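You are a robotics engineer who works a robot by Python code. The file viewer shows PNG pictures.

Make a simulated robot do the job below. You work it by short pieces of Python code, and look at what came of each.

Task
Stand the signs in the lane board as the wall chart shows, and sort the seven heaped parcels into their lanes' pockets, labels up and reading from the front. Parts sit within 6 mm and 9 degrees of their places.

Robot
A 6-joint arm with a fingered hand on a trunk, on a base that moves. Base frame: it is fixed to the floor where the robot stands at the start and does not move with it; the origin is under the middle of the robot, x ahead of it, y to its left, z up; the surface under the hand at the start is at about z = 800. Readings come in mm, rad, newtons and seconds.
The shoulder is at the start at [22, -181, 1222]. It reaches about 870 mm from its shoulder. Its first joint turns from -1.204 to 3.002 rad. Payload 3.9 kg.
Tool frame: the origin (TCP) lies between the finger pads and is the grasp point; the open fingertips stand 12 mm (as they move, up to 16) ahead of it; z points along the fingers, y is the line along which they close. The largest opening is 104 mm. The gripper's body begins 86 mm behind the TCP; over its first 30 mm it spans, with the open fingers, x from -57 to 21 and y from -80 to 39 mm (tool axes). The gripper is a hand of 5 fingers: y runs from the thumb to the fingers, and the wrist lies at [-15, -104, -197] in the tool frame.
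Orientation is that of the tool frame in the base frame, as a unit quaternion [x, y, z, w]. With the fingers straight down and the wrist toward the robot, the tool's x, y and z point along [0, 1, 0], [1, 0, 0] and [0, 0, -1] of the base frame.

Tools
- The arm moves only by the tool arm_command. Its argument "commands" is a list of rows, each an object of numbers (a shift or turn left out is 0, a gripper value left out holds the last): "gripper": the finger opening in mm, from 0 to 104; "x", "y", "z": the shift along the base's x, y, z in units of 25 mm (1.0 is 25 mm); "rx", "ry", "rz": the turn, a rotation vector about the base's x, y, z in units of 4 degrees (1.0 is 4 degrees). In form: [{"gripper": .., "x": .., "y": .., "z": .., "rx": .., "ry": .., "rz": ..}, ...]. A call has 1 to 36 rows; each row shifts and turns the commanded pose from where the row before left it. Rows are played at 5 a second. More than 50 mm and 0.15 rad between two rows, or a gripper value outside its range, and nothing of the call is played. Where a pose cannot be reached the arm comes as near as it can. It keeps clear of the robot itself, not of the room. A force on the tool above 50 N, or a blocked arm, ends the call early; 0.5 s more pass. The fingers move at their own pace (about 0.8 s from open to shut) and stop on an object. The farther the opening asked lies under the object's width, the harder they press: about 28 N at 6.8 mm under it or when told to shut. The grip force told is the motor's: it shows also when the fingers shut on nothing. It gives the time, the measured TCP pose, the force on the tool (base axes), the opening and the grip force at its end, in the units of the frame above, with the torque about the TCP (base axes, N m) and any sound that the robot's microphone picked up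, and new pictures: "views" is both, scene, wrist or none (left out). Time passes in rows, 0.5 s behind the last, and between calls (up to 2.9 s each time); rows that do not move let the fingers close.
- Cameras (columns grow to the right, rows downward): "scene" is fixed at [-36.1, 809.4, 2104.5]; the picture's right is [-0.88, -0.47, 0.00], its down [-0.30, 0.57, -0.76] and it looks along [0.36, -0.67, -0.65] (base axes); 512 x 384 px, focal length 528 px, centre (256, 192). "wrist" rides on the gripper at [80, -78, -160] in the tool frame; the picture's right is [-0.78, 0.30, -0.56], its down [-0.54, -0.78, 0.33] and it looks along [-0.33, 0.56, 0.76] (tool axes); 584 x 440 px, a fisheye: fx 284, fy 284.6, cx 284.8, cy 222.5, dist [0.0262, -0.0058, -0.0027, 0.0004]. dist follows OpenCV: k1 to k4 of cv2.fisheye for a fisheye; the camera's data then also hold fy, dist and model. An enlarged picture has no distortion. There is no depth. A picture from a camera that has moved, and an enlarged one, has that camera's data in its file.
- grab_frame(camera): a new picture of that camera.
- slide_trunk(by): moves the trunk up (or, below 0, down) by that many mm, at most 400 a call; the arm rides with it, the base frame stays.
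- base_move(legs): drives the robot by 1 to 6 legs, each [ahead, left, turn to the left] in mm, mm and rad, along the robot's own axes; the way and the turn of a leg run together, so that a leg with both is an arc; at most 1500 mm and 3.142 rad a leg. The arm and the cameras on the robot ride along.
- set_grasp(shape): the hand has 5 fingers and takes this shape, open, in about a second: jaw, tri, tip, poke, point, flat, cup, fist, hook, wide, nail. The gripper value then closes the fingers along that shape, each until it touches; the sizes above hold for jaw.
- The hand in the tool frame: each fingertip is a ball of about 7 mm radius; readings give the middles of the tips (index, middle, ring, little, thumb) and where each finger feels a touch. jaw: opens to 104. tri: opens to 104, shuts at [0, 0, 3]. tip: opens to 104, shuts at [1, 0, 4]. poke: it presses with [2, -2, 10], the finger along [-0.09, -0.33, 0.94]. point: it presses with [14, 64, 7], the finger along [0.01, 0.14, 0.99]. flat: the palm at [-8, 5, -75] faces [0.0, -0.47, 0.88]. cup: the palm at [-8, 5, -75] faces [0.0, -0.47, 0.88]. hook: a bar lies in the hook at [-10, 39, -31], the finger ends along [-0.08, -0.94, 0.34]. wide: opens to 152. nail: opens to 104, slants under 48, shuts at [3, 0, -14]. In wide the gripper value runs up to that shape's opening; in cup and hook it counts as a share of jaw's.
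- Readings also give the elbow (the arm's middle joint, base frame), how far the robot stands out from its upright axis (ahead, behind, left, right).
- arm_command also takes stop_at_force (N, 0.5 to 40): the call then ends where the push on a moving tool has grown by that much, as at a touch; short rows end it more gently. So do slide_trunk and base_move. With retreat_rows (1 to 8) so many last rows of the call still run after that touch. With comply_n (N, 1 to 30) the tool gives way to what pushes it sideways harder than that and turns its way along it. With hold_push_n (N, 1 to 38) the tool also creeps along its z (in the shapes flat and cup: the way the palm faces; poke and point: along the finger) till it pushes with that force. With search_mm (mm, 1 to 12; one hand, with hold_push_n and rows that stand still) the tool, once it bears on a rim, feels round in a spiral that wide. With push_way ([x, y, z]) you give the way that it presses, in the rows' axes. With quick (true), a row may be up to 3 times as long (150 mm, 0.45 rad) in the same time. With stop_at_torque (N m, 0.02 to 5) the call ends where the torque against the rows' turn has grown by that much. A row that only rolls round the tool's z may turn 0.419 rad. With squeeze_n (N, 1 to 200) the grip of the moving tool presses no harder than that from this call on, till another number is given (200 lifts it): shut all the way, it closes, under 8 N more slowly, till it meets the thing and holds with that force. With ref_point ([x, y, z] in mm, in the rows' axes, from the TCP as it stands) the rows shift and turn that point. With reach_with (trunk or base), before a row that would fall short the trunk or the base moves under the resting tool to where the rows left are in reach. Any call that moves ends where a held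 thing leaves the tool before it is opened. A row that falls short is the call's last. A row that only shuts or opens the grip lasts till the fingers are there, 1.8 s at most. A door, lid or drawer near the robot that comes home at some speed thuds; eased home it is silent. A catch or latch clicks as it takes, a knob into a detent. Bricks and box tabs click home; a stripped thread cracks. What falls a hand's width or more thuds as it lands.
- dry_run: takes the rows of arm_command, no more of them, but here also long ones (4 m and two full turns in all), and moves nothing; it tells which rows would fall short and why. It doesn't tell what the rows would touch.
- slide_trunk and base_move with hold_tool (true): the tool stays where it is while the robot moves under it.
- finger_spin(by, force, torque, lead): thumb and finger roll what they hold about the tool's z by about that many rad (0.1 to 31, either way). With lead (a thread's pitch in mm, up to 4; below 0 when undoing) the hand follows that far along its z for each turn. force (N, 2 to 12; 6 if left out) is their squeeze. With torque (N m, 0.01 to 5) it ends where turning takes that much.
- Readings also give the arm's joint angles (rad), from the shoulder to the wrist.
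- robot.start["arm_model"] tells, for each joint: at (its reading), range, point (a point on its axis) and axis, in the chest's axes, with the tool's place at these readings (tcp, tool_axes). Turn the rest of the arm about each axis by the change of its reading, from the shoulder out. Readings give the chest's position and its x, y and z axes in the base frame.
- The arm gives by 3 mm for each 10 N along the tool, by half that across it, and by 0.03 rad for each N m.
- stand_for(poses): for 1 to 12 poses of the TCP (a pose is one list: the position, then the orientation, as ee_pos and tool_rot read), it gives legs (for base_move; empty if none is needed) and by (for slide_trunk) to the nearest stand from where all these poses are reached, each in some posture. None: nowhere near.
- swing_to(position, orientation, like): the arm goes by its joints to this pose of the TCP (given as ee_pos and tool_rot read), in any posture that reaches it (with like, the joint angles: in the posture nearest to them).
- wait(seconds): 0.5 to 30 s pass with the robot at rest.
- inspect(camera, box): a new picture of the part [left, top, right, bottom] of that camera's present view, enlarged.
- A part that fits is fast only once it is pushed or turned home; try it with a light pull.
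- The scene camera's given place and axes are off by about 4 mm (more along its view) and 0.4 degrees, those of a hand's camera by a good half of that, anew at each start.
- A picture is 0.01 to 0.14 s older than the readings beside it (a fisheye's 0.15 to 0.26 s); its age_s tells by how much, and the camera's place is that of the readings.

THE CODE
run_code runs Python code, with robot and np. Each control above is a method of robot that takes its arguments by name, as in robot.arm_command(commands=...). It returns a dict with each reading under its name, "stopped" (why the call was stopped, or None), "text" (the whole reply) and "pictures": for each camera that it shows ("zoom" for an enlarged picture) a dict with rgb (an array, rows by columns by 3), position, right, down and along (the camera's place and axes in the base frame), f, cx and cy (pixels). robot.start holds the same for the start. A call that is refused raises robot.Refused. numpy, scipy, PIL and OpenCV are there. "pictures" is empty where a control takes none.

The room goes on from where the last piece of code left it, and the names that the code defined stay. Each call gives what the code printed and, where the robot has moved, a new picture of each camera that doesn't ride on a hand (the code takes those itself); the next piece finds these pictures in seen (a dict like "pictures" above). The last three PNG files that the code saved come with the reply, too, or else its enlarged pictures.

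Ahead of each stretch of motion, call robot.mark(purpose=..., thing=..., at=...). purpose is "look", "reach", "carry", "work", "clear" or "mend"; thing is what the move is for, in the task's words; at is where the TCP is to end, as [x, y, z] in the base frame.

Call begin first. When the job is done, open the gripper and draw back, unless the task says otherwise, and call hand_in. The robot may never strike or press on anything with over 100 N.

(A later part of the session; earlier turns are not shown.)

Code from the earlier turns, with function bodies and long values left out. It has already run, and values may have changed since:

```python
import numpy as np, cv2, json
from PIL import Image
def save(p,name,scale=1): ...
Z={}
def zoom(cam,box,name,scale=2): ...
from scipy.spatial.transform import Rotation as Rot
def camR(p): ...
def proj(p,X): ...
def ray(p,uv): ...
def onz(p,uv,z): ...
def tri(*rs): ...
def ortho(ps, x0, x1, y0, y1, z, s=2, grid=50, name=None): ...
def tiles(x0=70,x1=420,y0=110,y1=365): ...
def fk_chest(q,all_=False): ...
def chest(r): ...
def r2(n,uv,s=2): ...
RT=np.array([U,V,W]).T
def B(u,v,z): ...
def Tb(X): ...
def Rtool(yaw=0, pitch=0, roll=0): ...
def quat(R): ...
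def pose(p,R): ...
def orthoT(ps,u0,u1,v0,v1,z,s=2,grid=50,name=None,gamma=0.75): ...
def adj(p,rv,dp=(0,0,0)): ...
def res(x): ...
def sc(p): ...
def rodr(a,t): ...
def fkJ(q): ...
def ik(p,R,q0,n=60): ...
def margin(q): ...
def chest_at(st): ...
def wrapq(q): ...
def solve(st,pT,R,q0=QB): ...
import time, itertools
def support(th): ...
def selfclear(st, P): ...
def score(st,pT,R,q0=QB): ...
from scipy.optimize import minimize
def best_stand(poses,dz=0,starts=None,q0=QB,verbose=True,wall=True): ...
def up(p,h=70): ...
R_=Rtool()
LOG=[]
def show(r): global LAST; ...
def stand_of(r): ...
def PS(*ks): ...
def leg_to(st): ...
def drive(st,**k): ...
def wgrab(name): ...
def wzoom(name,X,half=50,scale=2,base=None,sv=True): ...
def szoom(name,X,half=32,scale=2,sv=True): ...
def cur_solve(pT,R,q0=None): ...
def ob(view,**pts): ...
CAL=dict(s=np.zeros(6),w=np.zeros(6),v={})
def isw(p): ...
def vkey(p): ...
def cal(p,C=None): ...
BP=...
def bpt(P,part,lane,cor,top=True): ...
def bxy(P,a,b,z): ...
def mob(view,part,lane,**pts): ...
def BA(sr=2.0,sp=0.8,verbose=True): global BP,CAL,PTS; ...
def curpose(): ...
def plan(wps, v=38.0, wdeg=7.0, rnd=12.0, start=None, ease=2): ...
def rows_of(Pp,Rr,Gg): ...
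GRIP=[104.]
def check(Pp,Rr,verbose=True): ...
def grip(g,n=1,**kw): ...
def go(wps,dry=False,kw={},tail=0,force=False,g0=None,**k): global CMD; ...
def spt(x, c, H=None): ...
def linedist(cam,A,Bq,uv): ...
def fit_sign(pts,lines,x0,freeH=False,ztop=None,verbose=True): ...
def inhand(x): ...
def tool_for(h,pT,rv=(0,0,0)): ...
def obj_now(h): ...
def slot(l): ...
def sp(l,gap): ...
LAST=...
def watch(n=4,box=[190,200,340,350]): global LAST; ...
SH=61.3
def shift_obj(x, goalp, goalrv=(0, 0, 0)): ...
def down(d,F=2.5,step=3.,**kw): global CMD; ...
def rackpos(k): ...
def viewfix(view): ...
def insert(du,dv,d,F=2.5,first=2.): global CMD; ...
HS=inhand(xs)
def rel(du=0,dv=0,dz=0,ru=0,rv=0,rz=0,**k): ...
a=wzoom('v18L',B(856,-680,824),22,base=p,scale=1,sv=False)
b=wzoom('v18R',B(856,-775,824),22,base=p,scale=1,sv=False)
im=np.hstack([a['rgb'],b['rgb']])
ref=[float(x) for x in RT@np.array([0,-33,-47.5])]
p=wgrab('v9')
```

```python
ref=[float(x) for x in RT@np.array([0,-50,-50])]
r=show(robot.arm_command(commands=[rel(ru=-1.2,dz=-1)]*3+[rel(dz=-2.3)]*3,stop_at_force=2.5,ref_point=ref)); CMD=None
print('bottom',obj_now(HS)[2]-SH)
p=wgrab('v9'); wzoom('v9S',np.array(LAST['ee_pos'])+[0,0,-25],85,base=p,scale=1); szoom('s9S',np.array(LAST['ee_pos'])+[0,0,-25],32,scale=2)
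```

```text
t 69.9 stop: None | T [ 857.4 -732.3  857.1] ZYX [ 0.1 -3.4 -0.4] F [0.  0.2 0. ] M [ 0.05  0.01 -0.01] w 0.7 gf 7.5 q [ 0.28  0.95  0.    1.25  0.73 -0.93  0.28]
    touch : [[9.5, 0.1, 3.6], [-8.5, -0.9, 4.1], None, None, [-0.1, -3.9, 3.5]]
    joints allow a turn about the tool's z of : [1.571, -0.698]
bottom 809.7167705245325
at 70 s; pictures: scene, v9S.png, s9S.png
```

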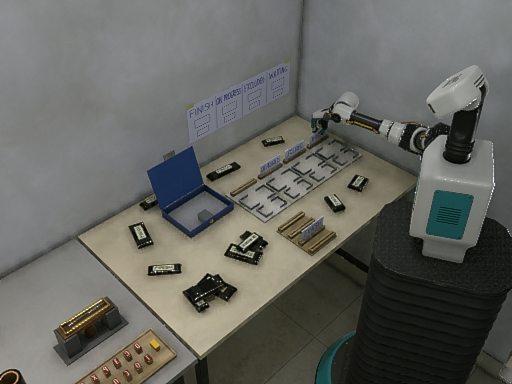

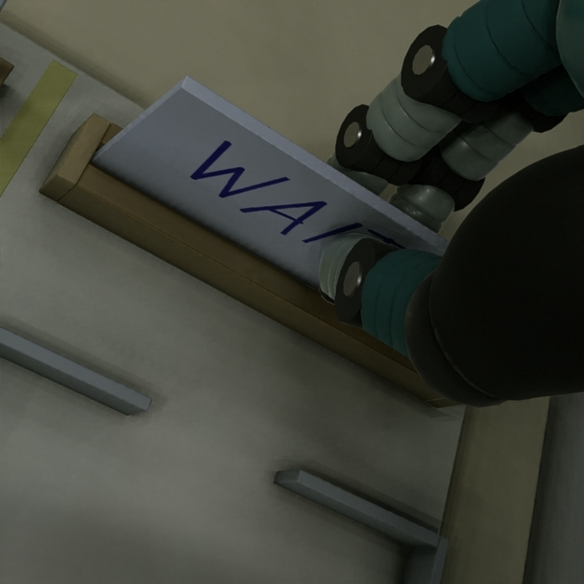

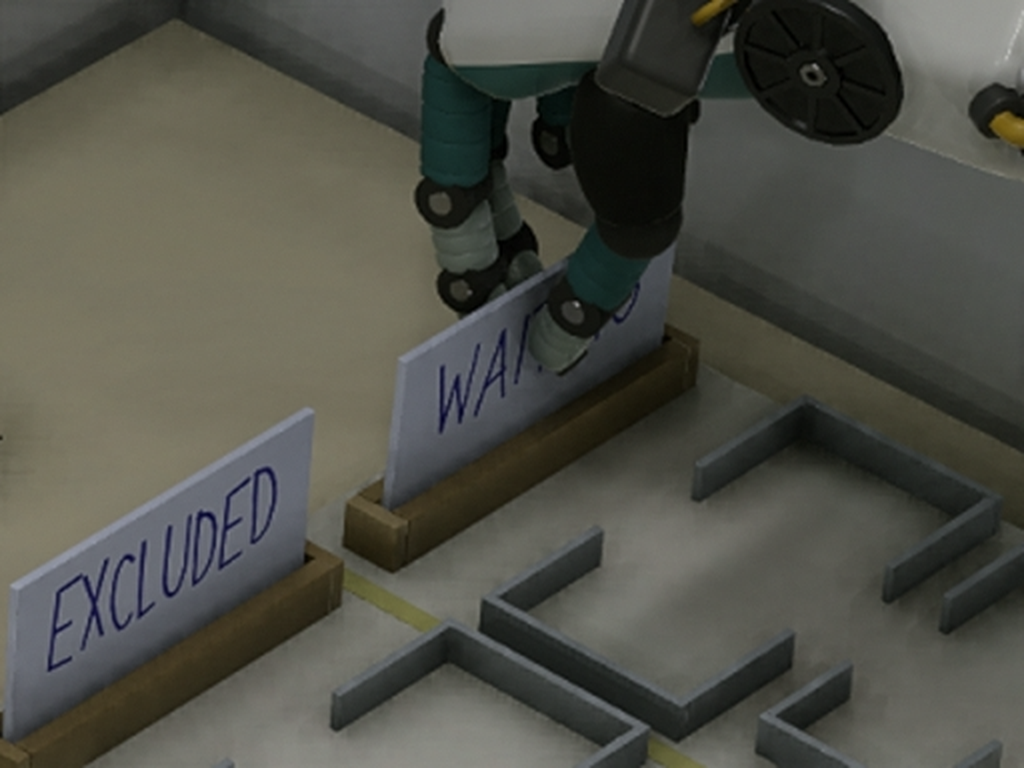

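```python
robot.mark(purpose='clear',thing='WAITING sign',at=list(B(790,-560,925)))
grip(20,1)
p0,_=curpose()
r=go([(p0+[0,0,50],None,None,25),((815,-620,920),R_),((770,-470,925),R_)])
ims=[]
for k,(u,v,z) in dict(L1=(920,128,820),L2=(738,168,820),H=(548,175,820),EX=(600,-70,820),OP=(622,-100,838),L4=(990,-320,820)).items():
    q=szoom('t'+k,B(u,v,z),16,sv=False); im=np.asarray(q['rgb']).astype(np.uint8).copy(); cv2.putText(im,k,(5,25),0,.9,(255,255,0),2); ims.append(im)
Image.fromarray(np.vstack([np.hstack(ims[:3]),np.hstack(ims[3:])])).save('ink.png')
```

```text
t 71.4 stop: None | T [ 857.3 -732.6  857.1] ZYX [ 0.1 -3.4 -0.4] F [-0.1 -0.4  0.7] M [0.01 0.01 0.02] w 20.8 gf 0.1 q [ 0.28  0.96  0.    1.25  0.73 -0.93  0.28]
    mean force : [0.02, 0.09, 0.3]
    joints allow a turn about the tool's z of : [1.571, -0.698]
[[9.2, 16.6, 4.3], [-7.5, 17.2, 3.6], [-24.9, -5.8, -57.5], [-36.6, -7.9, -63.5], [0.2, -17.7, 3.3]]
rows 11 margin 0.37 sv 51 err 0.1 elbow z 950 q [ 0.44  0.39  0.    1.82  0.1  -1.63  0.47]
t 74.1 stop: None | T [ 768.5 -471.7  924.8] ZYX [-0.2 -0.3 -0. ] F [1.  0.  0.7] M [-0.   -0.06 -0.02] w 20.8 gf 0.1 q [ 0.42  0.39  0.    1.85  0.1  -1.64  0.48]
    joints allow a turn about the tool's z of : [1.222, -1.92]
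at 74 s; pictures: scene, ink.png
```

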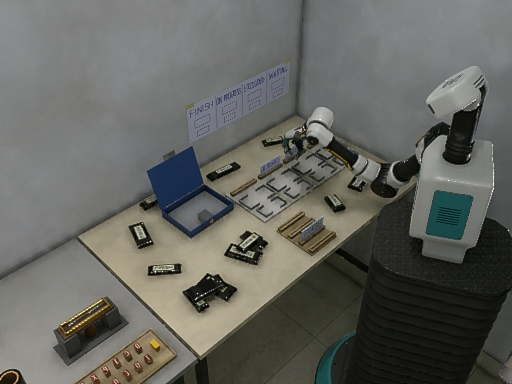

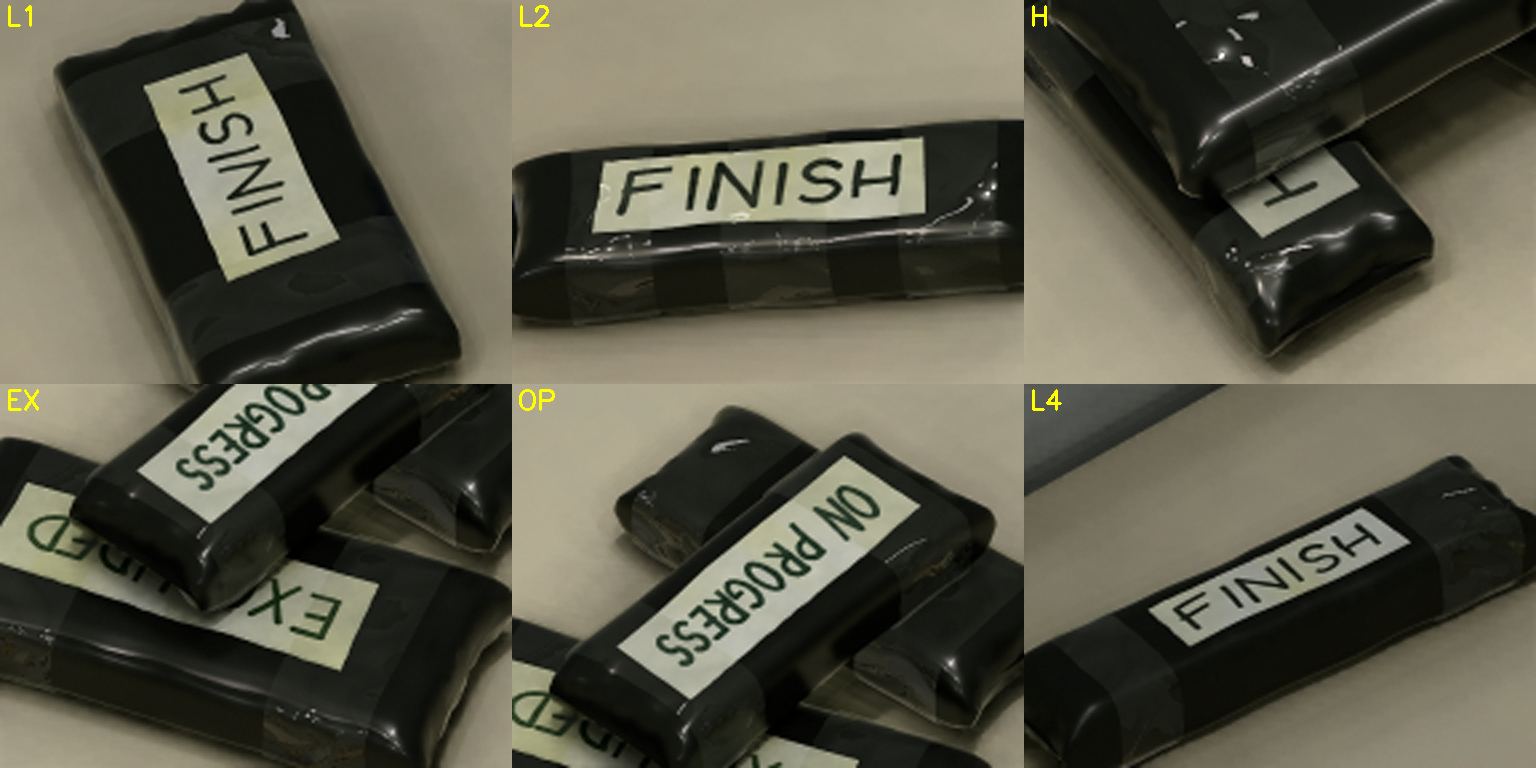

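```python
for k,box in dict(L1=(190,90,300,250),L2=(110,150,400,220),H=(225,160,300,215),EX=(250,200,350,260),OP=(150,100,380,290),L4=(150,130,370,250)).items():
    im=np.asarray(Z['t'+k]['rgb']).astype(float); g=im.mean(2); m=cv2.erode(cv2.morphologyEx((g>100).astype(np.uint8),cv2.MORPH_CLOSE,np.ones((13,13))),np.ones((5,5)))>0
    mm=np.zeros_like(m); mm[box[1]:box[3],box[0]:box[2]]=True; m&=mm; px=im[m]; o=np.argsort(px.mean(1)); print(k,px[o[:len(o)//20]].mean(0).round(1),px[o[-len(o)//3:]].mean(0).round(0))
q,e,P,sv=solve((65.4,-251.6,36.2,0),(509,-290,855),R_); print('fail case',selfclear((65.4,-251.6,36.2,0),P),q)
q,e,P,sv=solve((65.4,-251.6,36.2,0),(525,-290,855),R_); print('limit case',selfclear((65.4,-251.6,36.2,0),P),q)
s=slot(1)
for st in [(20,-270,38,0),(10,-260,38,0),(20,-290,42,0),(0,-280,42,0),(20,-240,34,0),(25,-305,44,0)]:
    out=[]
    for pT,Rq in (((509,-290,855),R_),((509,-290,905),R_),((s[0]+2,s[1],857),Rtool(-3,4)),((s[0]+2,s[1],885),Rtool(-3,4))):
        q,e,P,sv=solve(st,pT,Rq); out.append((round(e),round(margin(q),2),round(sv),round(selfclear(st,P)),round(q[3],2)))
    print(st,np.array(out).tolist())
```

```text
L1 [17.5 23.1 13. ] [173. 174. 153.]
L2 [18.8 24.3 14.8] [188. 188. 163.]
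H [26.6 31.5 21.6] [153. 153. 135.]
EX [16.4 34.2 10.2] [163. 164. 138.]
OP [22.5 40.5 25.2] [186. 187. 170.]
L4 [10.3 13.3  8.2] [152. 154. 141.]
fail case 36.17185510487269 [-0.18  0.07  0.    2.37 -0.31 -1.61  0.57]
limit case 54.497335058420845 [-0.15  0.13  0.    2.33 -0.26 -1.62  0.61]
(20, -270, 38, 0) [[0.0, 0.26, 60.0, 75.0, 2.25], [0.0, 0.17, 48.0, 85.0, 2.35], [0.0, 0.58, 44.0, 229.0, 0.62], [0.0, 0.68, 53.0, 230.0, 0.72]]
(10, -260, 38, 0) [[0.0, 0.26, 57.0, 100.0, 2.25], [0.0, 0.17, 44.0, 115.0, 2.34], [0.0, 0.44, 29.0, 243.0, 0.48], [0.0, 0.58, 42.0, 242.0, 0.61]]
(20, -290, 42, 0) [[0.0, 0.25, 57.0, 84.0, 2.27], [0.0, 0.15, 45.0, 97.0, 2.36], [0.0, 0.67, 52.0, 228.0, 0.71], [0.0, 0.76, 58.0, 231.0, 0.8]]
(0, -280, 42, 0) [[0.0, 0.27, 54.0, 120.0, 2.24], [0.0, 0.18, 41.0, 137.0, 2.34], [0.0, 0.37, 22.0, 256.0, 0.4], [0.0, 0.53, 36.0, 252.0, 0.56]]
(20, -240, 34, 0) [[0.0, 0.26, 58.0, 82.0, 2.26], [0.0, 0.16, 46.0, 94.0, 2.35], [0.0, 0.49, 34.0, 233.0, 0.52], [0.0, 0.61, 46.0, 233.0, 0.64]]
(25, -305, 44, 0) [[0.0, 0.24, 58.0, 76.0, 2.27], [0.0, 0.15, 46.0, 87.0, 2.36], [0.0, 0.75, 59.0, 225.0, 0.79], [0.0, 0.83, 64.0, 229.0, 0.87]]
at 74 s; pictures: none, as the robot has not moved
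```

```python
g=rackpos('F')+[0.6,0,0]; print(g)
robot.mark(purpose='reach',thing='FINISH sign',at=list(B(*g)))
r=drive((20,-290,42)); CMD=None
r=go([(g+[0,0,50],R_),(g,R_,None,18)],tail=1,rnd=8)
if r: p=wgrab('v10'); wzoom('v19R',B(*g)+[0,0,-5],75,base=p)
```

```text
[ 509.45 -289.57  854.7 ]
t 76.2 stop: None | T [ 662.9 -227.4  925.3] ZYX [14.3 -0.2  0.2] F [0.1 0.  0. ] M [0.01 0.03 0.01] w 20.8 gf 0.1 q [ 0.43  0.39  0.    1.84  0.1  -1.64  0.48]
stand [  20.  -288.7   42.2    0.8] want (20, -290, 42)
rows 9 margin 0.18 sv 49 err 0.1 elbow z 9999 q [-0.09  0.2   0.    2.25 -0.25 -1.65  0.73]
t 78.9 stop: None | T [ 511.3 -288.3  853.8] ZYX [-0.  -0.1 -0.2] F [ 0.3  0.6 -0.6] M [-0.02  0.    0.  ] w 20.8 gf 0.0 q [-0.08  0.18  0.    2.25 -0.27 -1.66  0.71]
    joints allow a turn about the tool's z of : [0.873, -0.873]
at 79 s; pictures: scene, v19R.png
```

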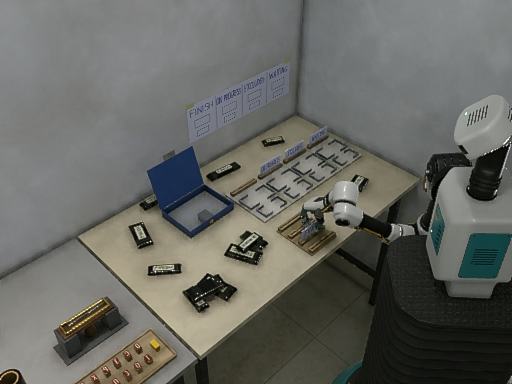

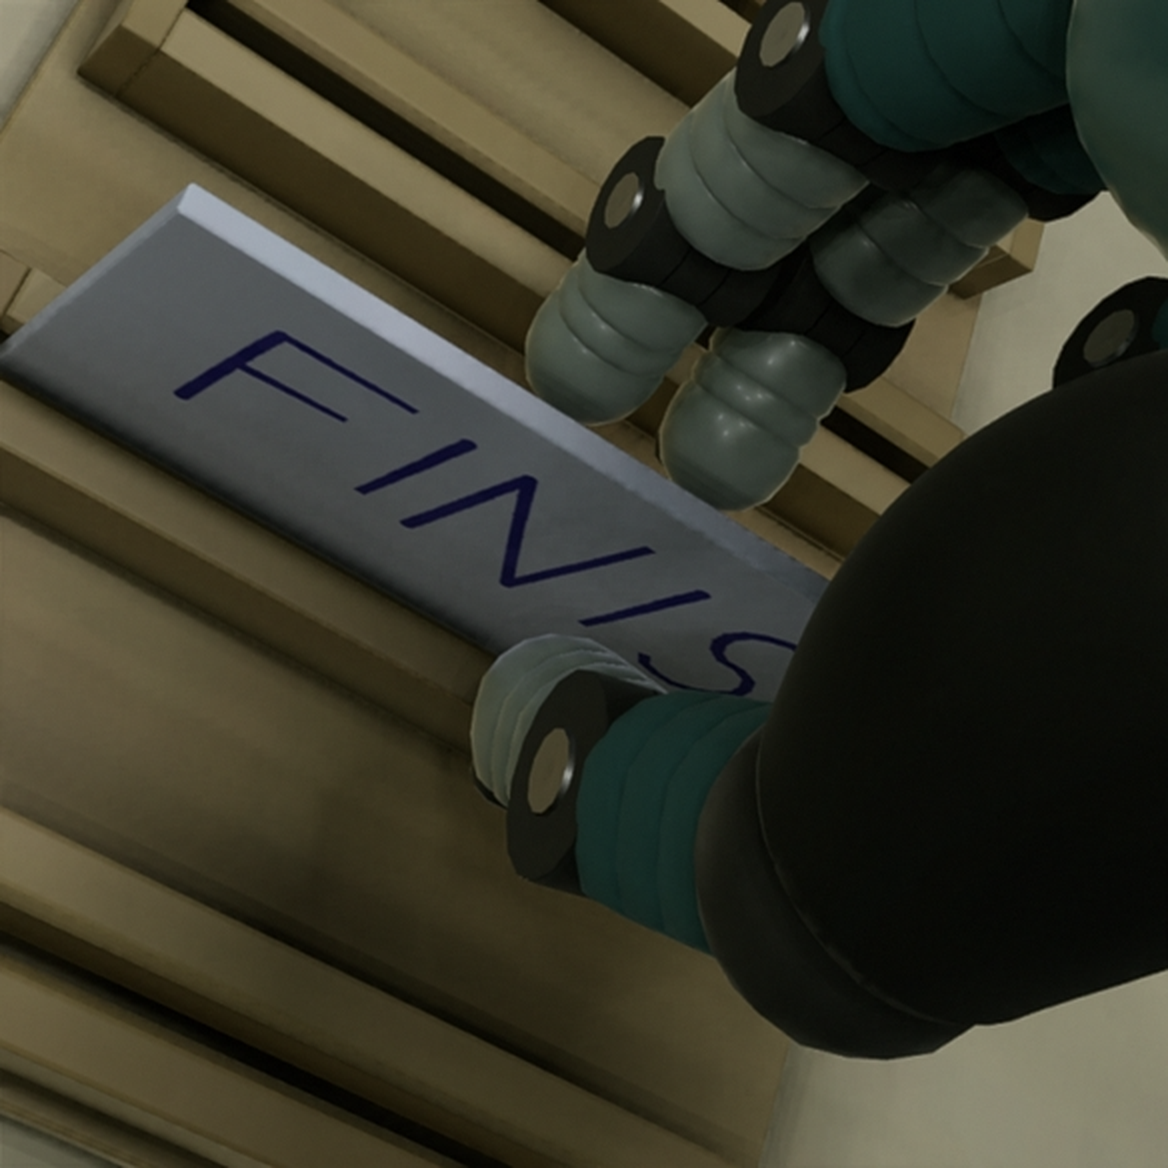

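```python
pc=cal(Z['v19R']); e=[Tb(onz(pc,np.array(uv)/2,868.4)) for uv in [(177,207),(191,182),(812,604),(830,581)]]; print(np.round(e,1))
uc=np.mean([x[0] for x in e]); du=float(np.clip(uc+0.4-curpose()[0][0],-1.5,1.5)); print(uc,du)
r=show(robot.arm_command(commands=[rel(du=du),rel(gripper=0.),{}],squeeze_n=7)); GRIP[0]=0.; CMD=(CMD[0]+[du,0,0],CMD[1]); print(r['fingertips'])
s=slot(1); robot.mark(purpose='carry',thing='FINISH sign',at=list(B(s[0],s[1],857)))
p0,_=CMD; Ra=Rot.from_rotvec(RT@np.radians([-4,-3.5,0])).as_matrix()@R_
r=go([(p0+[0,0,24],None,None,14),(p0+[25,0,50],None),((780,-294,900),Ra),((s[0]+1,s[1]+3,884),Ra,None,20)],rnd=6,v=34,tail=2)
p=wgrab('v20'); wzoom('v20S',np.array(LAST['ee_pos'])+[0,0,-25],85,base=p); szoom('s20S',np.array(LAST['ee_pos'])+[0,0,-25],32)
```

```text
[[ 506.7 -233.6  868.4]
 [ 509.3 -233.6  868.4]
 [ 506.3 -301.1  868.4]
 [ 509.2 -302.3  868.4]]
507.8672314149081 -1.5
t 80.6 stop: None | T [ 510.8 -288.3  853.6] ZYX [-0.  -0.1 -0.2] F [ 0.5  0.8 -0.3] M [0.   0.02 0.01] w 0.0 gf 7.2 q [-0.08  0.18  0.    2.25 -0.27 -1.66  0.71]
    mean force : [0.12, 0.19, 0.35]
    touch : [[9.4, 0.2, 4.4], [-8.9, -0.4, 4.0], None, None, [-0.1, -2.6, 3.1]]
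    joints allow a turn about the tool's z of : [0.873, -0.873]
[[9.2, 5.2, 3.7], [-9.6, 5.0, 3.9], [-24.3, -7.1, -58.1], [-35.8, -7.6, -64.3], [0.1, -8.8, 3.0]]
rows 15 margin 0.2 sv 49 err 0.2 elbow z 967 q [ 0.92  0.46  0.    0.74 -0.07 -1.04  0.46]
t 84.8 stop: None | T [ 859.5 -292.7  884.1] ZYX [ 0.  -3.5 -4.1] F [ 0.  -0.1 -0.6] M [0.04 0.03 0.01] w 0.0 gf 7.0 q [ 0.9   0.46  0.    0.79 -0.07 -1.07  0.47]
    mean force : [0.33, -0.29, -0.12]
    touch : [[9.0, -0.3, 4.5], [-8.0, -1.2, 3.9], None, None, [-0.3, -3.5, 3.7]]
    joints allow a turn about the tool's z of : [0.524, -0.698]
at 85 s; pictures: scene, v20S.png, s20S.png
```

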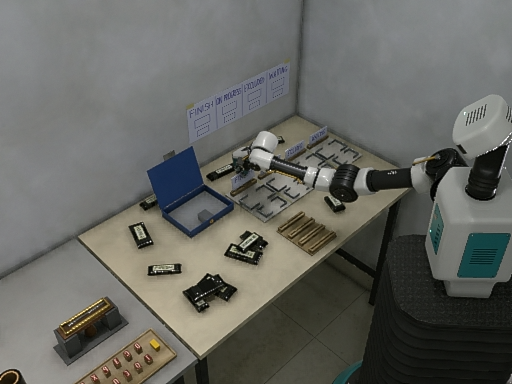

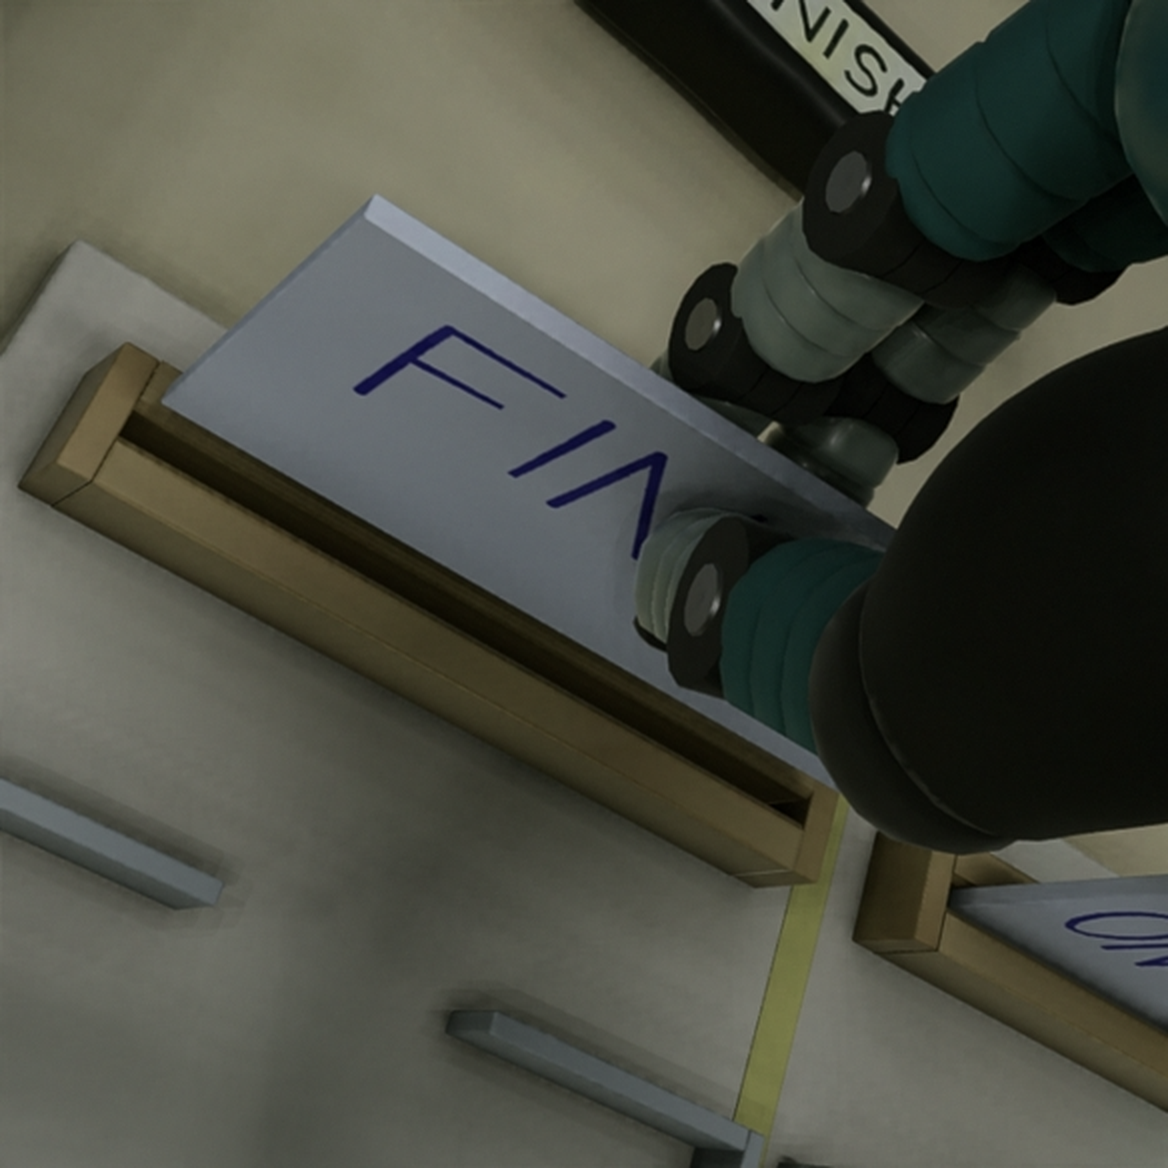

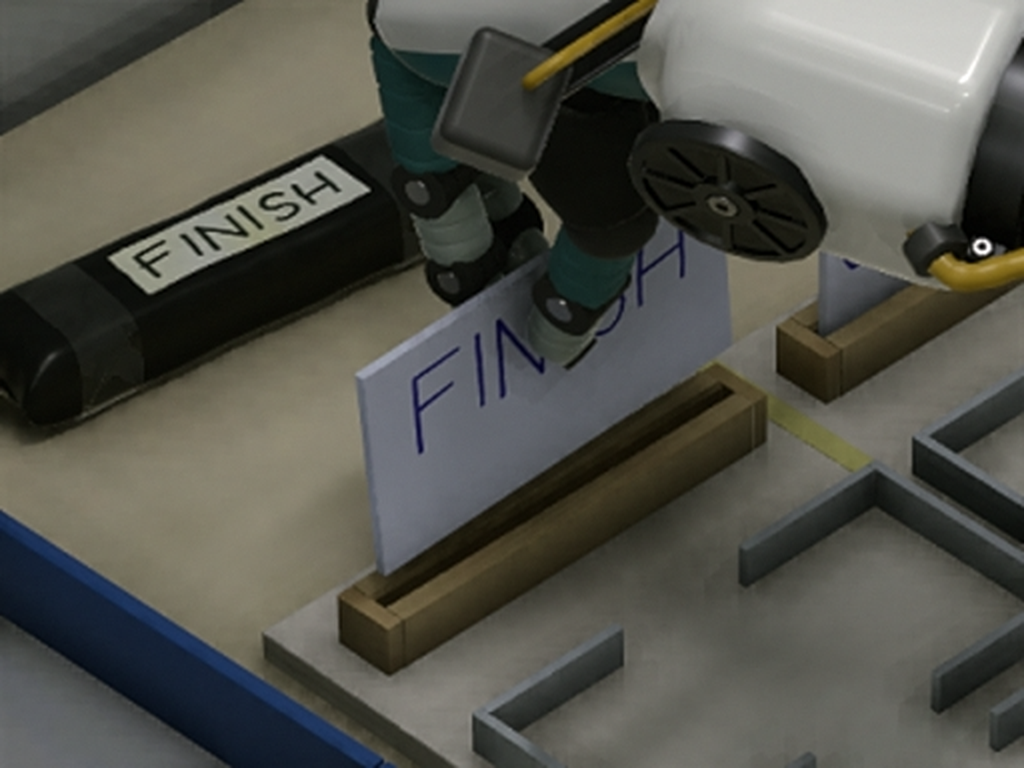

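```python
mob('v20S','blk',1,BL=(128,342),FL=(56,462),FLb=(19,485),FRb=(754,887),FR=(817,882)); mob('v20S','blk',2,FLb=(853,939)); mob('v20S','big',1,BR=(765,1135))
mob('s20S','blk',1,BL=(339,596),FLb=(390,675),FR=(767,396),BR=(717,362)); mob('s20S','blk',2,BL=(777,325),FLb=(828,402)); mob('s20S','big',1,BR=(874,463),BL=(473,711))
BA(verbose=False); print(CAL['s'],CAL['w'],CAL['v'][vkey(Z['v20S'])]); zs=BP['zt']+BP['Hs']; print(slot(1))
for uv in [(134,410),(119,436),(812,799),(804,826)]: print(Tb(onz(cal(Z['v20S']),np.array(uv)/2,zs)).round(1))
pts=[('v20S','FLT',(362,216)),('v20S','BLT',(375,194)),('v20S','FLB',(161,403)),('v20S','BLB',(169,388)),('s20S','FLT',(366,381)),('s20S','BLT',(357,375)),('s20S','FLB',(387,575)),('s20S','FRB',(732,343))]
lines=[('v20S','BLT','BRT',(897,530)),('v20S','BLT','BRT',(648,368)),('v20S','FLB','FRB',(835,790))]
SH=60.7
xs=fit_sign(pts,lines,np.r_[curpose()[0]+[0,0,14],0,0,0],True); HS=inhand(xs)
for c in ('CLB','CRB'): print(c,Tb(spt(xs,c)).round(1))
```

```text
[-0.72  2.65 -0.35 -1.12 -2.31 -1.69] [-0.45 -2.75  0.29 -1.39 -0.3  -0.18] [-0.5  -1.26  0.28  1.81 -0.2   0.12]
[ 856.91 -297.48  824.2 ]
[ 858.3 -240.3  824.2]
[ 854.5 -240.3  824.2]
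[ 858.7 -355.1  824.2]
[ 854.5 -354.9  824.2]
sign [ 857.75 -291.6   896.8    -4.39    0.63   -1.27   59.85] res [-0.   0.7  0.  -0.3 -0.8  1.4  1.3 -1.3 -1.5 -0.  -1.4  0.  -1.1 -0.3 -1.2  0.1  0.6 -0.3 -0.3 -0.2  0.2] tips [ 7.4  6.3 -6.6]
CLB [ 858.2 -241.1  832. ]
CRB [ 855.8 -351.4  840.5]
at 85 s; pictures: none, as the robot has not moved
```

```python
ref=[float(x) for x in spt(xs,'CLB')-np.array(LAST['ee_pos'])]
r=show(robot.arm_command(commands=[rel(du=-1.0,dv=-1.2,dz=-2,rz=0.8),rel(du=-0.6,dv=-0.8,dz=-2.5,rz=0.4),rel(dz=-1.8),{}],ref_point=ref)); CMD=None
p=wgrab('v21'); wzoom('v21S',np.array(LAST['ee_pos'])+[0,0,-25],85,base=p); szoom('s21S',np.array(LAST['ee_pos'])+[0,0,-25],32)
```

```text
t 85.7 stop: None | T [ 859.  -295.9  878.8] ZYX [ 1.2 -3.6 -4.3] F [ 0.6 -0.5 -0.3] M [-0.03  0.01  0.  ] w 0.0 gf 6.3 q [ 0.89  0.46  0.    0.79 -0.06 -1.05  0.45]
    touch : [[8.7, 0.0, 3.8], [-9.1, -1.0, 3.6], None, None, [-0.2, -3.0, 3.4]]
    joints allow a turn about the tool's z of : [0.524, -0.698]
at 86 s; pictures: scene, v21S.png, s21S.png
```

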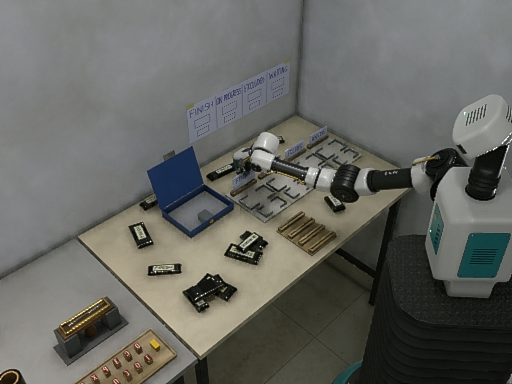

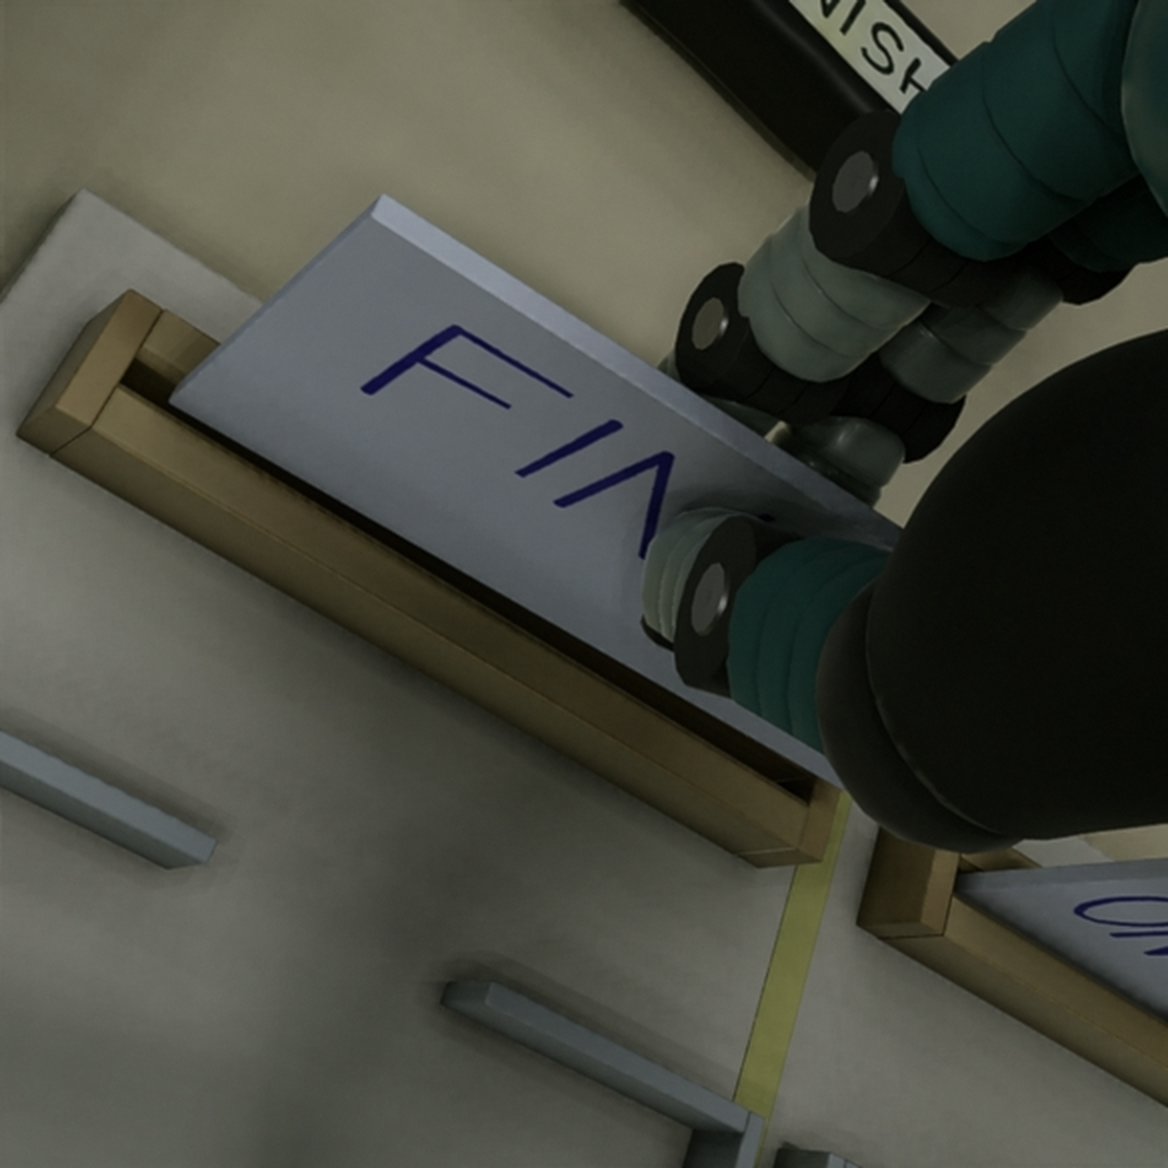

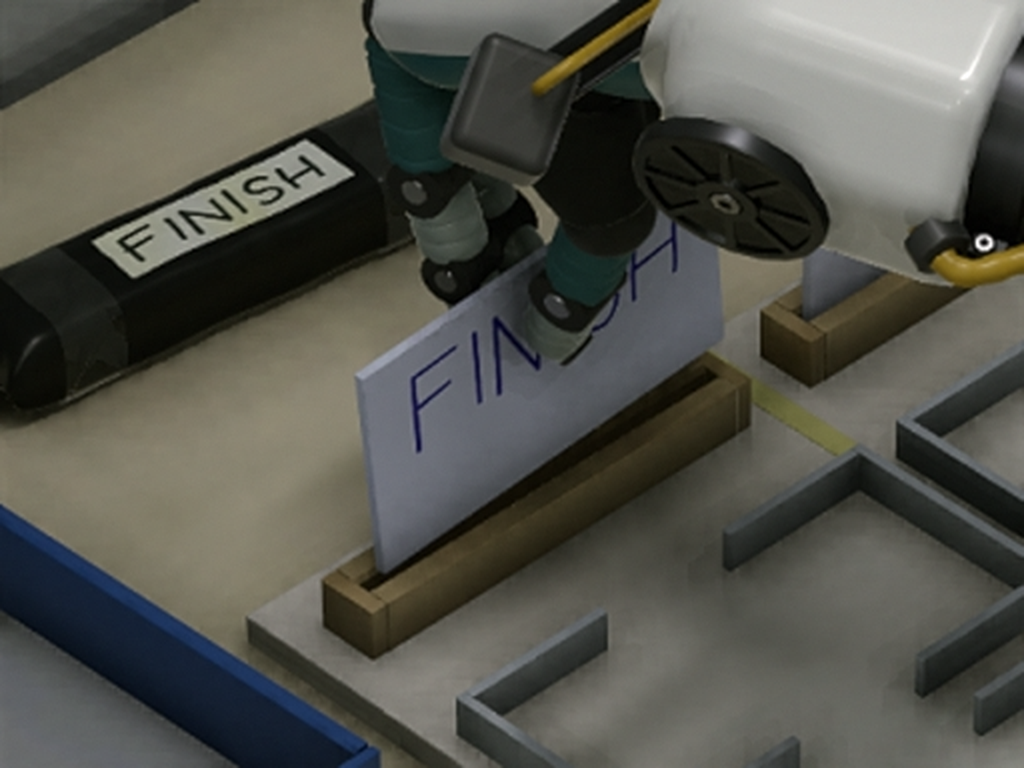

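```python
xn=obj_now(HS); ref=[float(x) for x in spt(xn,'CLB')-np.array(LAST['ee_pos'])]
r=show(robot.arm_command(commands=[rel(du=0.2,dz=-2.2),rel(dz=-2.4,dv=0.7),rel(dz=-2.4,dv=2.0)]+[rel(ru=1.1,dz=-0.6)]*4+[rel(dz=-2.4)]*3,stop_at_force=2.5,ref_point=ref)); CMD=None
print('bottom',obj_now(HS)[2]-SH,obj_now(HS))
p=wgrab('v9'); wzoom('v9S',np.array(LAST['ee_pos'])+[0,0,-25],85,base=p,scale=1); szoom('s9S',np.array(LAST['ee_pos'])+[0,0,-25],32,scale=2)
```

```text
t 88.1 stop: None | T [ 859.4 -298.1  857.6] ZYX [ 1.  -3.7  0.2] F [0.2 0.5 1.8] M [-0.03  0.01 -0.01] w 0.0 gf 6.8 q [ 0.85  0.48  0.    0.78  0.04 -0.98  0.46]
    touch : [[9.1, 0.3, 3.4], [-7.6, -0.7, 4.0], None, None, [-0.7, -3.5, 2.9]]
    joints allow a turn about the tool's z of : [0.524, -0.698]
bottom 809.6320054359575 [ 857.5  -298.01  870.33   -0.05    0.43    0.03]
at 88 s; pictures: scene, v9S.png, s9S.png
```

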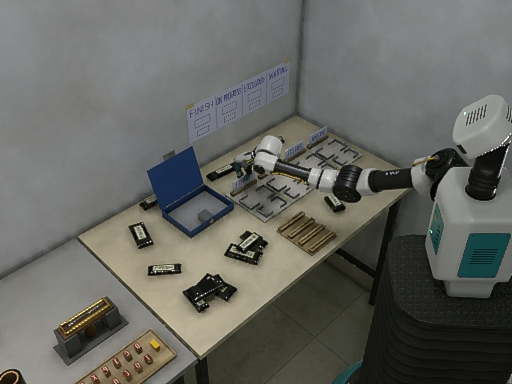

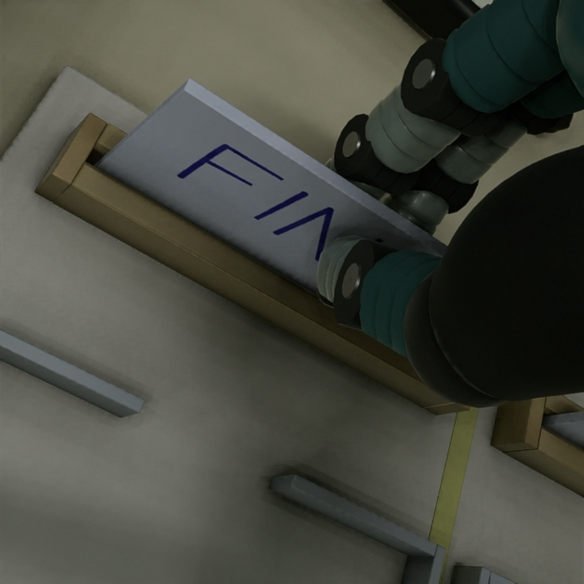

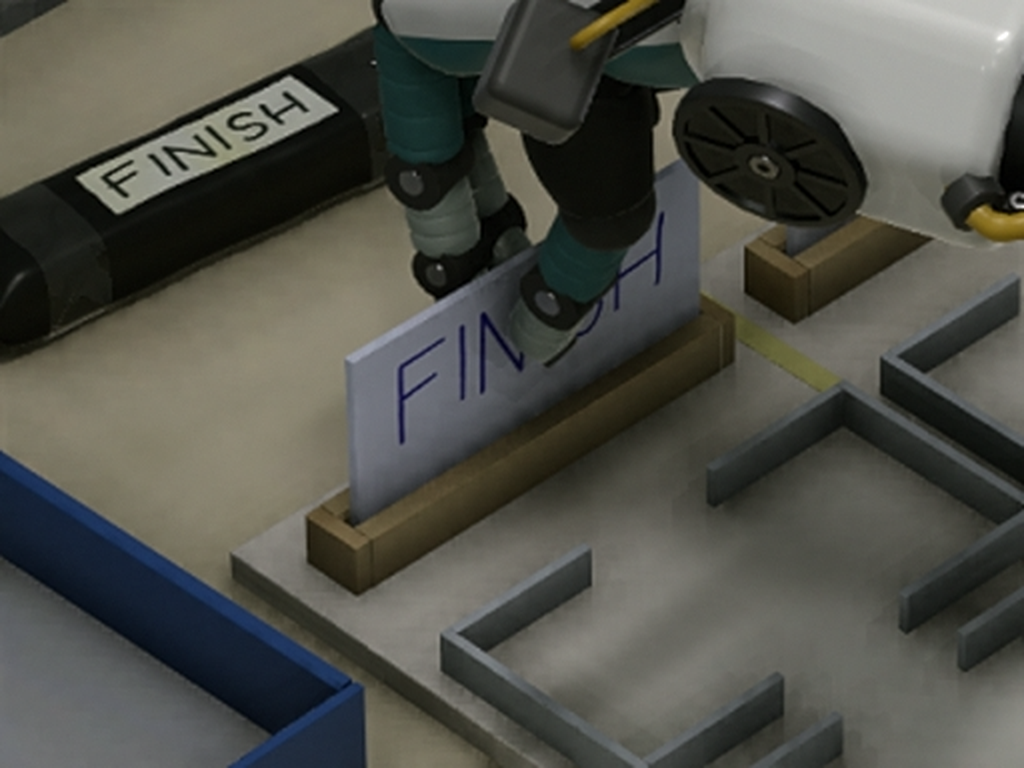

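```python
robot.mark(purpose='clear',thing='FINISH sign',at=list(B(800,-280,930)))
grip(20,1)
def sc1(st,pT,R,q0):
    q,e,P,sv=solve(st,pT,R,q0)
    s=min(margin(q)/0.12,(sv-15)/20,(selfclear(st,P)-52)/15,(P[2][2]-880)/20 if P[2][0]>350 else 9,(P[2][1]+850-75)/30,(q[3]-0.3)/0.25)
    if e>1: s=min(s,0)-e/10
    return s,q,e,P,sv
def seeds(psi): 
    return [np.array([0.5,0.5,0,1.2,j5,-1.4,np.radians(-psi)*0.9+0.3]) for j5 in (-0.8,0.8)]
rng=np.random.default_rng(0)
def search(poses,dzs=(0,130),n=250,top=5,free=None):
    out=[]
    for i in range(n):
        th=rng.uniform(-50,70); st=(427-20-support(th)-rng.uniform(0,200),rng.uniform(-500,450),th,rng.choice(dzs))
        ss=[];qs=[]
        for pT,R,psi in poses:
            b=max((sc1(st,pT,R,q0) for q0 in seeds(psi)),key=lambda x:x[0] if x[1][5]<0 else -99); ss.append(b[0]); qs.append(b[1])
            if b[0]<-3: break
        out.append((min(ss),st,ss,qs))
    out.sort(key=lambda x:-x[0])
    for o in out[:top]: print(round(o[0],1),np.round(o[1]),np.round(o[2],1),[q.round(2).tolist() for q in o[3]])
    return out
t0=time.time()
for psi in (184,-176):
  for roll in (0,20,-20):
    print(psi,roll); search([((622,-100,829),Rtool(psi,0,roll),psi)],n=200,top=2)
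print(time.time()-t0)
```

```text
t 89.3 stop: None | T [ 860.2 -297.6  856.5] ZYX [ 1.  -3.7  0.2] F [ 0.1  1.  -0.9] M [-0.01  0.01 -0.02] w 18.9 gf 0.1 q [ 0.85  0.48  0.    0.78  0.04 -0.98  0.46]
    mean force : [0.03, 0.4, 0.74]
    joints allow a turn about the tool's z of : [0.524, -0.698]
[[8.7, 17.4, 4.0], [-9.0, 16.6, 3.9], [-25.0, -6.0, -60.0], [-36.2, -6.8, -64.8], [0.5, -17.6, 2.3]]
184 0
1.2 [ 76. -28.  54.   0.] [1.2] [[-0.08, 1.2, 0.0, 1.61, 1.72, -1.85, -2.18]]
1.1 [ 89. -40.  54.   0.] [1.1] [[-0.05, 1.16, 0.0, 1.66, 1.7, -1.87, -2.12]]
184 20
1.9 [202. 101.  53. 130.] [1.9] [[-0.48, 0.94, 0.0, 1.75, 1.25, -1.78, -2.05]]
1.4 [ 93. 171.  56. 130.] [1.4] [[-0.32, 1.01, 0.0, 1.24, 1.25, -1.76, -2.46]]
184 -20
2.7 [ 142. -196.   62.  130.] [2.7] [[-0.04, 0.79, 0.0, 1.51, 1.51, -1.6, -2.34]]
2.6 [ 130. -171.   58.  130.] [2.6] [[0.04, 0.75, 0.0, 1.45, 1.44, -1.69, -2.4]]
-176 0
2.6 [ 197. -178.   67.  130.] [2.6] [[-0.21, 0.8, 0.0, 1.74, 1.38, -1.67, -1.92]]
1.9 [119. -30.  60. 130.] [1.9] [[-0.27, 1.0, 0.0, 1.51, 1.52, -1.64, -2.29]]
-176 20
2.1 [172. -77.  70. 130.] [2.1] [[-0.35, 0.92, 0.0, 1.67, 1.39, -1.76, -1.83]]
1.1 [171. 382.  40. 130.] [1.1] [[-0.33, 1.01, 0.0, 1.08, 1.05, -1.68, -2.84]]
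-176 -20
2.7 [ 199. -318.   65.  130.] [2.7] [[0.12, 0.52, 0.0, 1.55, 1.25, -1.68, -2.15]]
2.0 [ 162. -326.   70.    0.] [2.] [[0.02, 1.02, 0.0, 1.79, 1.73, -1.51, -1.91]]
81.18078303337097
at 89 s; pictures: scene
```

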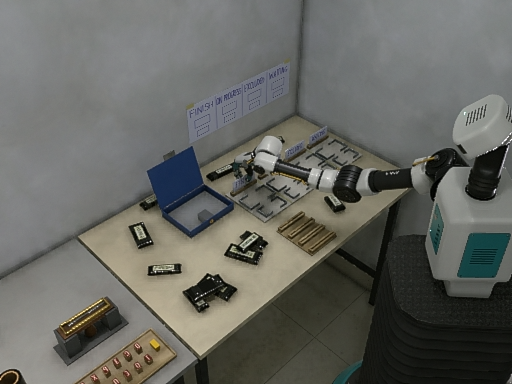

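```python
def pocket(kind,l): x=Tb(bpt(BP,kind,l,'CC')); return np.array([x[0],x[1],BP['zt']])
print([pocket('big',l).round(1) for l in (1,2,3,4)],[pocket('sm',l).round(1) for l in (1,2,3,4)])
def qseed(psi,th):
    a=np.radians(psi-th); return np.array([0.2,0.6,0,1.6,np.clip(0.7*a,-1.3,1.4),-1.6,np.clip(0.3-a*0.95,-2.8,2.8)])
def evalstand(st,poses,verbose=False):
    ss=[]
    for pT,R,psi in poses:
        s,q,e,P,sv=sc1(st,pT,R,qseed(psi,st[2]))
        if q[5]>0: s=min(s,-1)
        ss.append(s)
        if verbose: print('   ',np.round(pT),psi,'s',round(s,1),q,'e',round(e),'sv',round(sv),'clr',round(selfclear(st,P)),'elb',P[2].round(0))
    return ss
def opt(poses,starts,dz=None,maxfev=110,verbose=True):
    def f(x):
        st=(x[0],x[1],x[2],dz if dz is not None else np.clip(x[3],0,125)); ss=evalstand(st,poses)+[(427-20-support(x[2])-x[0])/8,(x[1]+850-284-30)/20]; f.ss=ss
        return -min(ss)-0.03*np.mean(np.minimum(ss,3))
    best=None
    for x0 in starts:
        x0=np.array(list(x0)[:3]+([] if dz is not None else [60.]),float); d=[35,60,12,50][:len(x0)]
        r=minimize(f,x0,method='Nelder-Mead',options=dict(initial_simplex=np.vstack([x0,x0+np.diag(d)]),maxfev=maxfev,xatol=3,fatol=.03))
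        if best is None or r.fun<best.fun: best=r
    f(best.x)
    if verbose: print(best.x.round(0),np.round(f.ss,1))
    return best.x,min(f.ss)
def PP(p,psi,roll=0,pitch=0,h=50): R=Rtool(psi,pitch,roll); return [(p,R,psi),(up(p,h),R,psi)]
t0=time.time()
for roll in (0,-20):
    A=PP((622,-100,831),184,roll,h=30)+PP((707,-442,822),0,roll)
    Bq=PP((605,-55,812),113,roll)+PP((782,-587,822),0,roll)
    print('roll',roll)
    for nm,ps in (('OP',A),('EX',Bq)):
        for dz in (0,125):
            print(nm,dz,end=' '); opt(ps,[(150,-250,55),(120,-120,40)],dz=dz)
print(time.time()-t0)
```

```text
[array([ 781.9, -297.5,  810.2]), array([ 782. , -442.3,  810.2]), array([ 782.1, -587.1,  810.2]), array([ 782.1, -731.8,  810.2])] [array([ 707.1, -297.6,  810.2]), array([ 707.1, -442.3,  810.2]), array([ 707.2, -587.1,  810.2]), array([ 707.3, -731.9,  810.2])]
roll 0
OP 0 [ 181. -455.   49.] [-0.3 -0.2  1.9  1.   2.6  4.1]
OP 125 [ 203. -261.   21.] [ 0.1  0.1  3.9  3.6  0.3 13.7]
EX 0 [122. -67.  27.] [ 1.1  0.5  0.6  0.4 10.  23.4]
EX 125 [ 150. -126.   31.] [ 0.8  1.3  0.7  0.8  6.2 20.5]
roll -20
OP 0 [ 127. -519.   66.] [ 0.7  0.8  1.7  0.8 10.5  0.8]
OP 125 [ 197. -477.   70.] [2.2 2.2 3.4 2.2 2.3 2.9]
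EX 0 [ 185. -530.   48.] [0.4 0.2 0.7 0.3 2.1 0.3]
EX 125 [  50. -372.   47.] [ 2.7  2.8  2.8  2.8 19.   8.2]
52.720099210739136
at 89 s; pictures: none, as the robot has not moved
```

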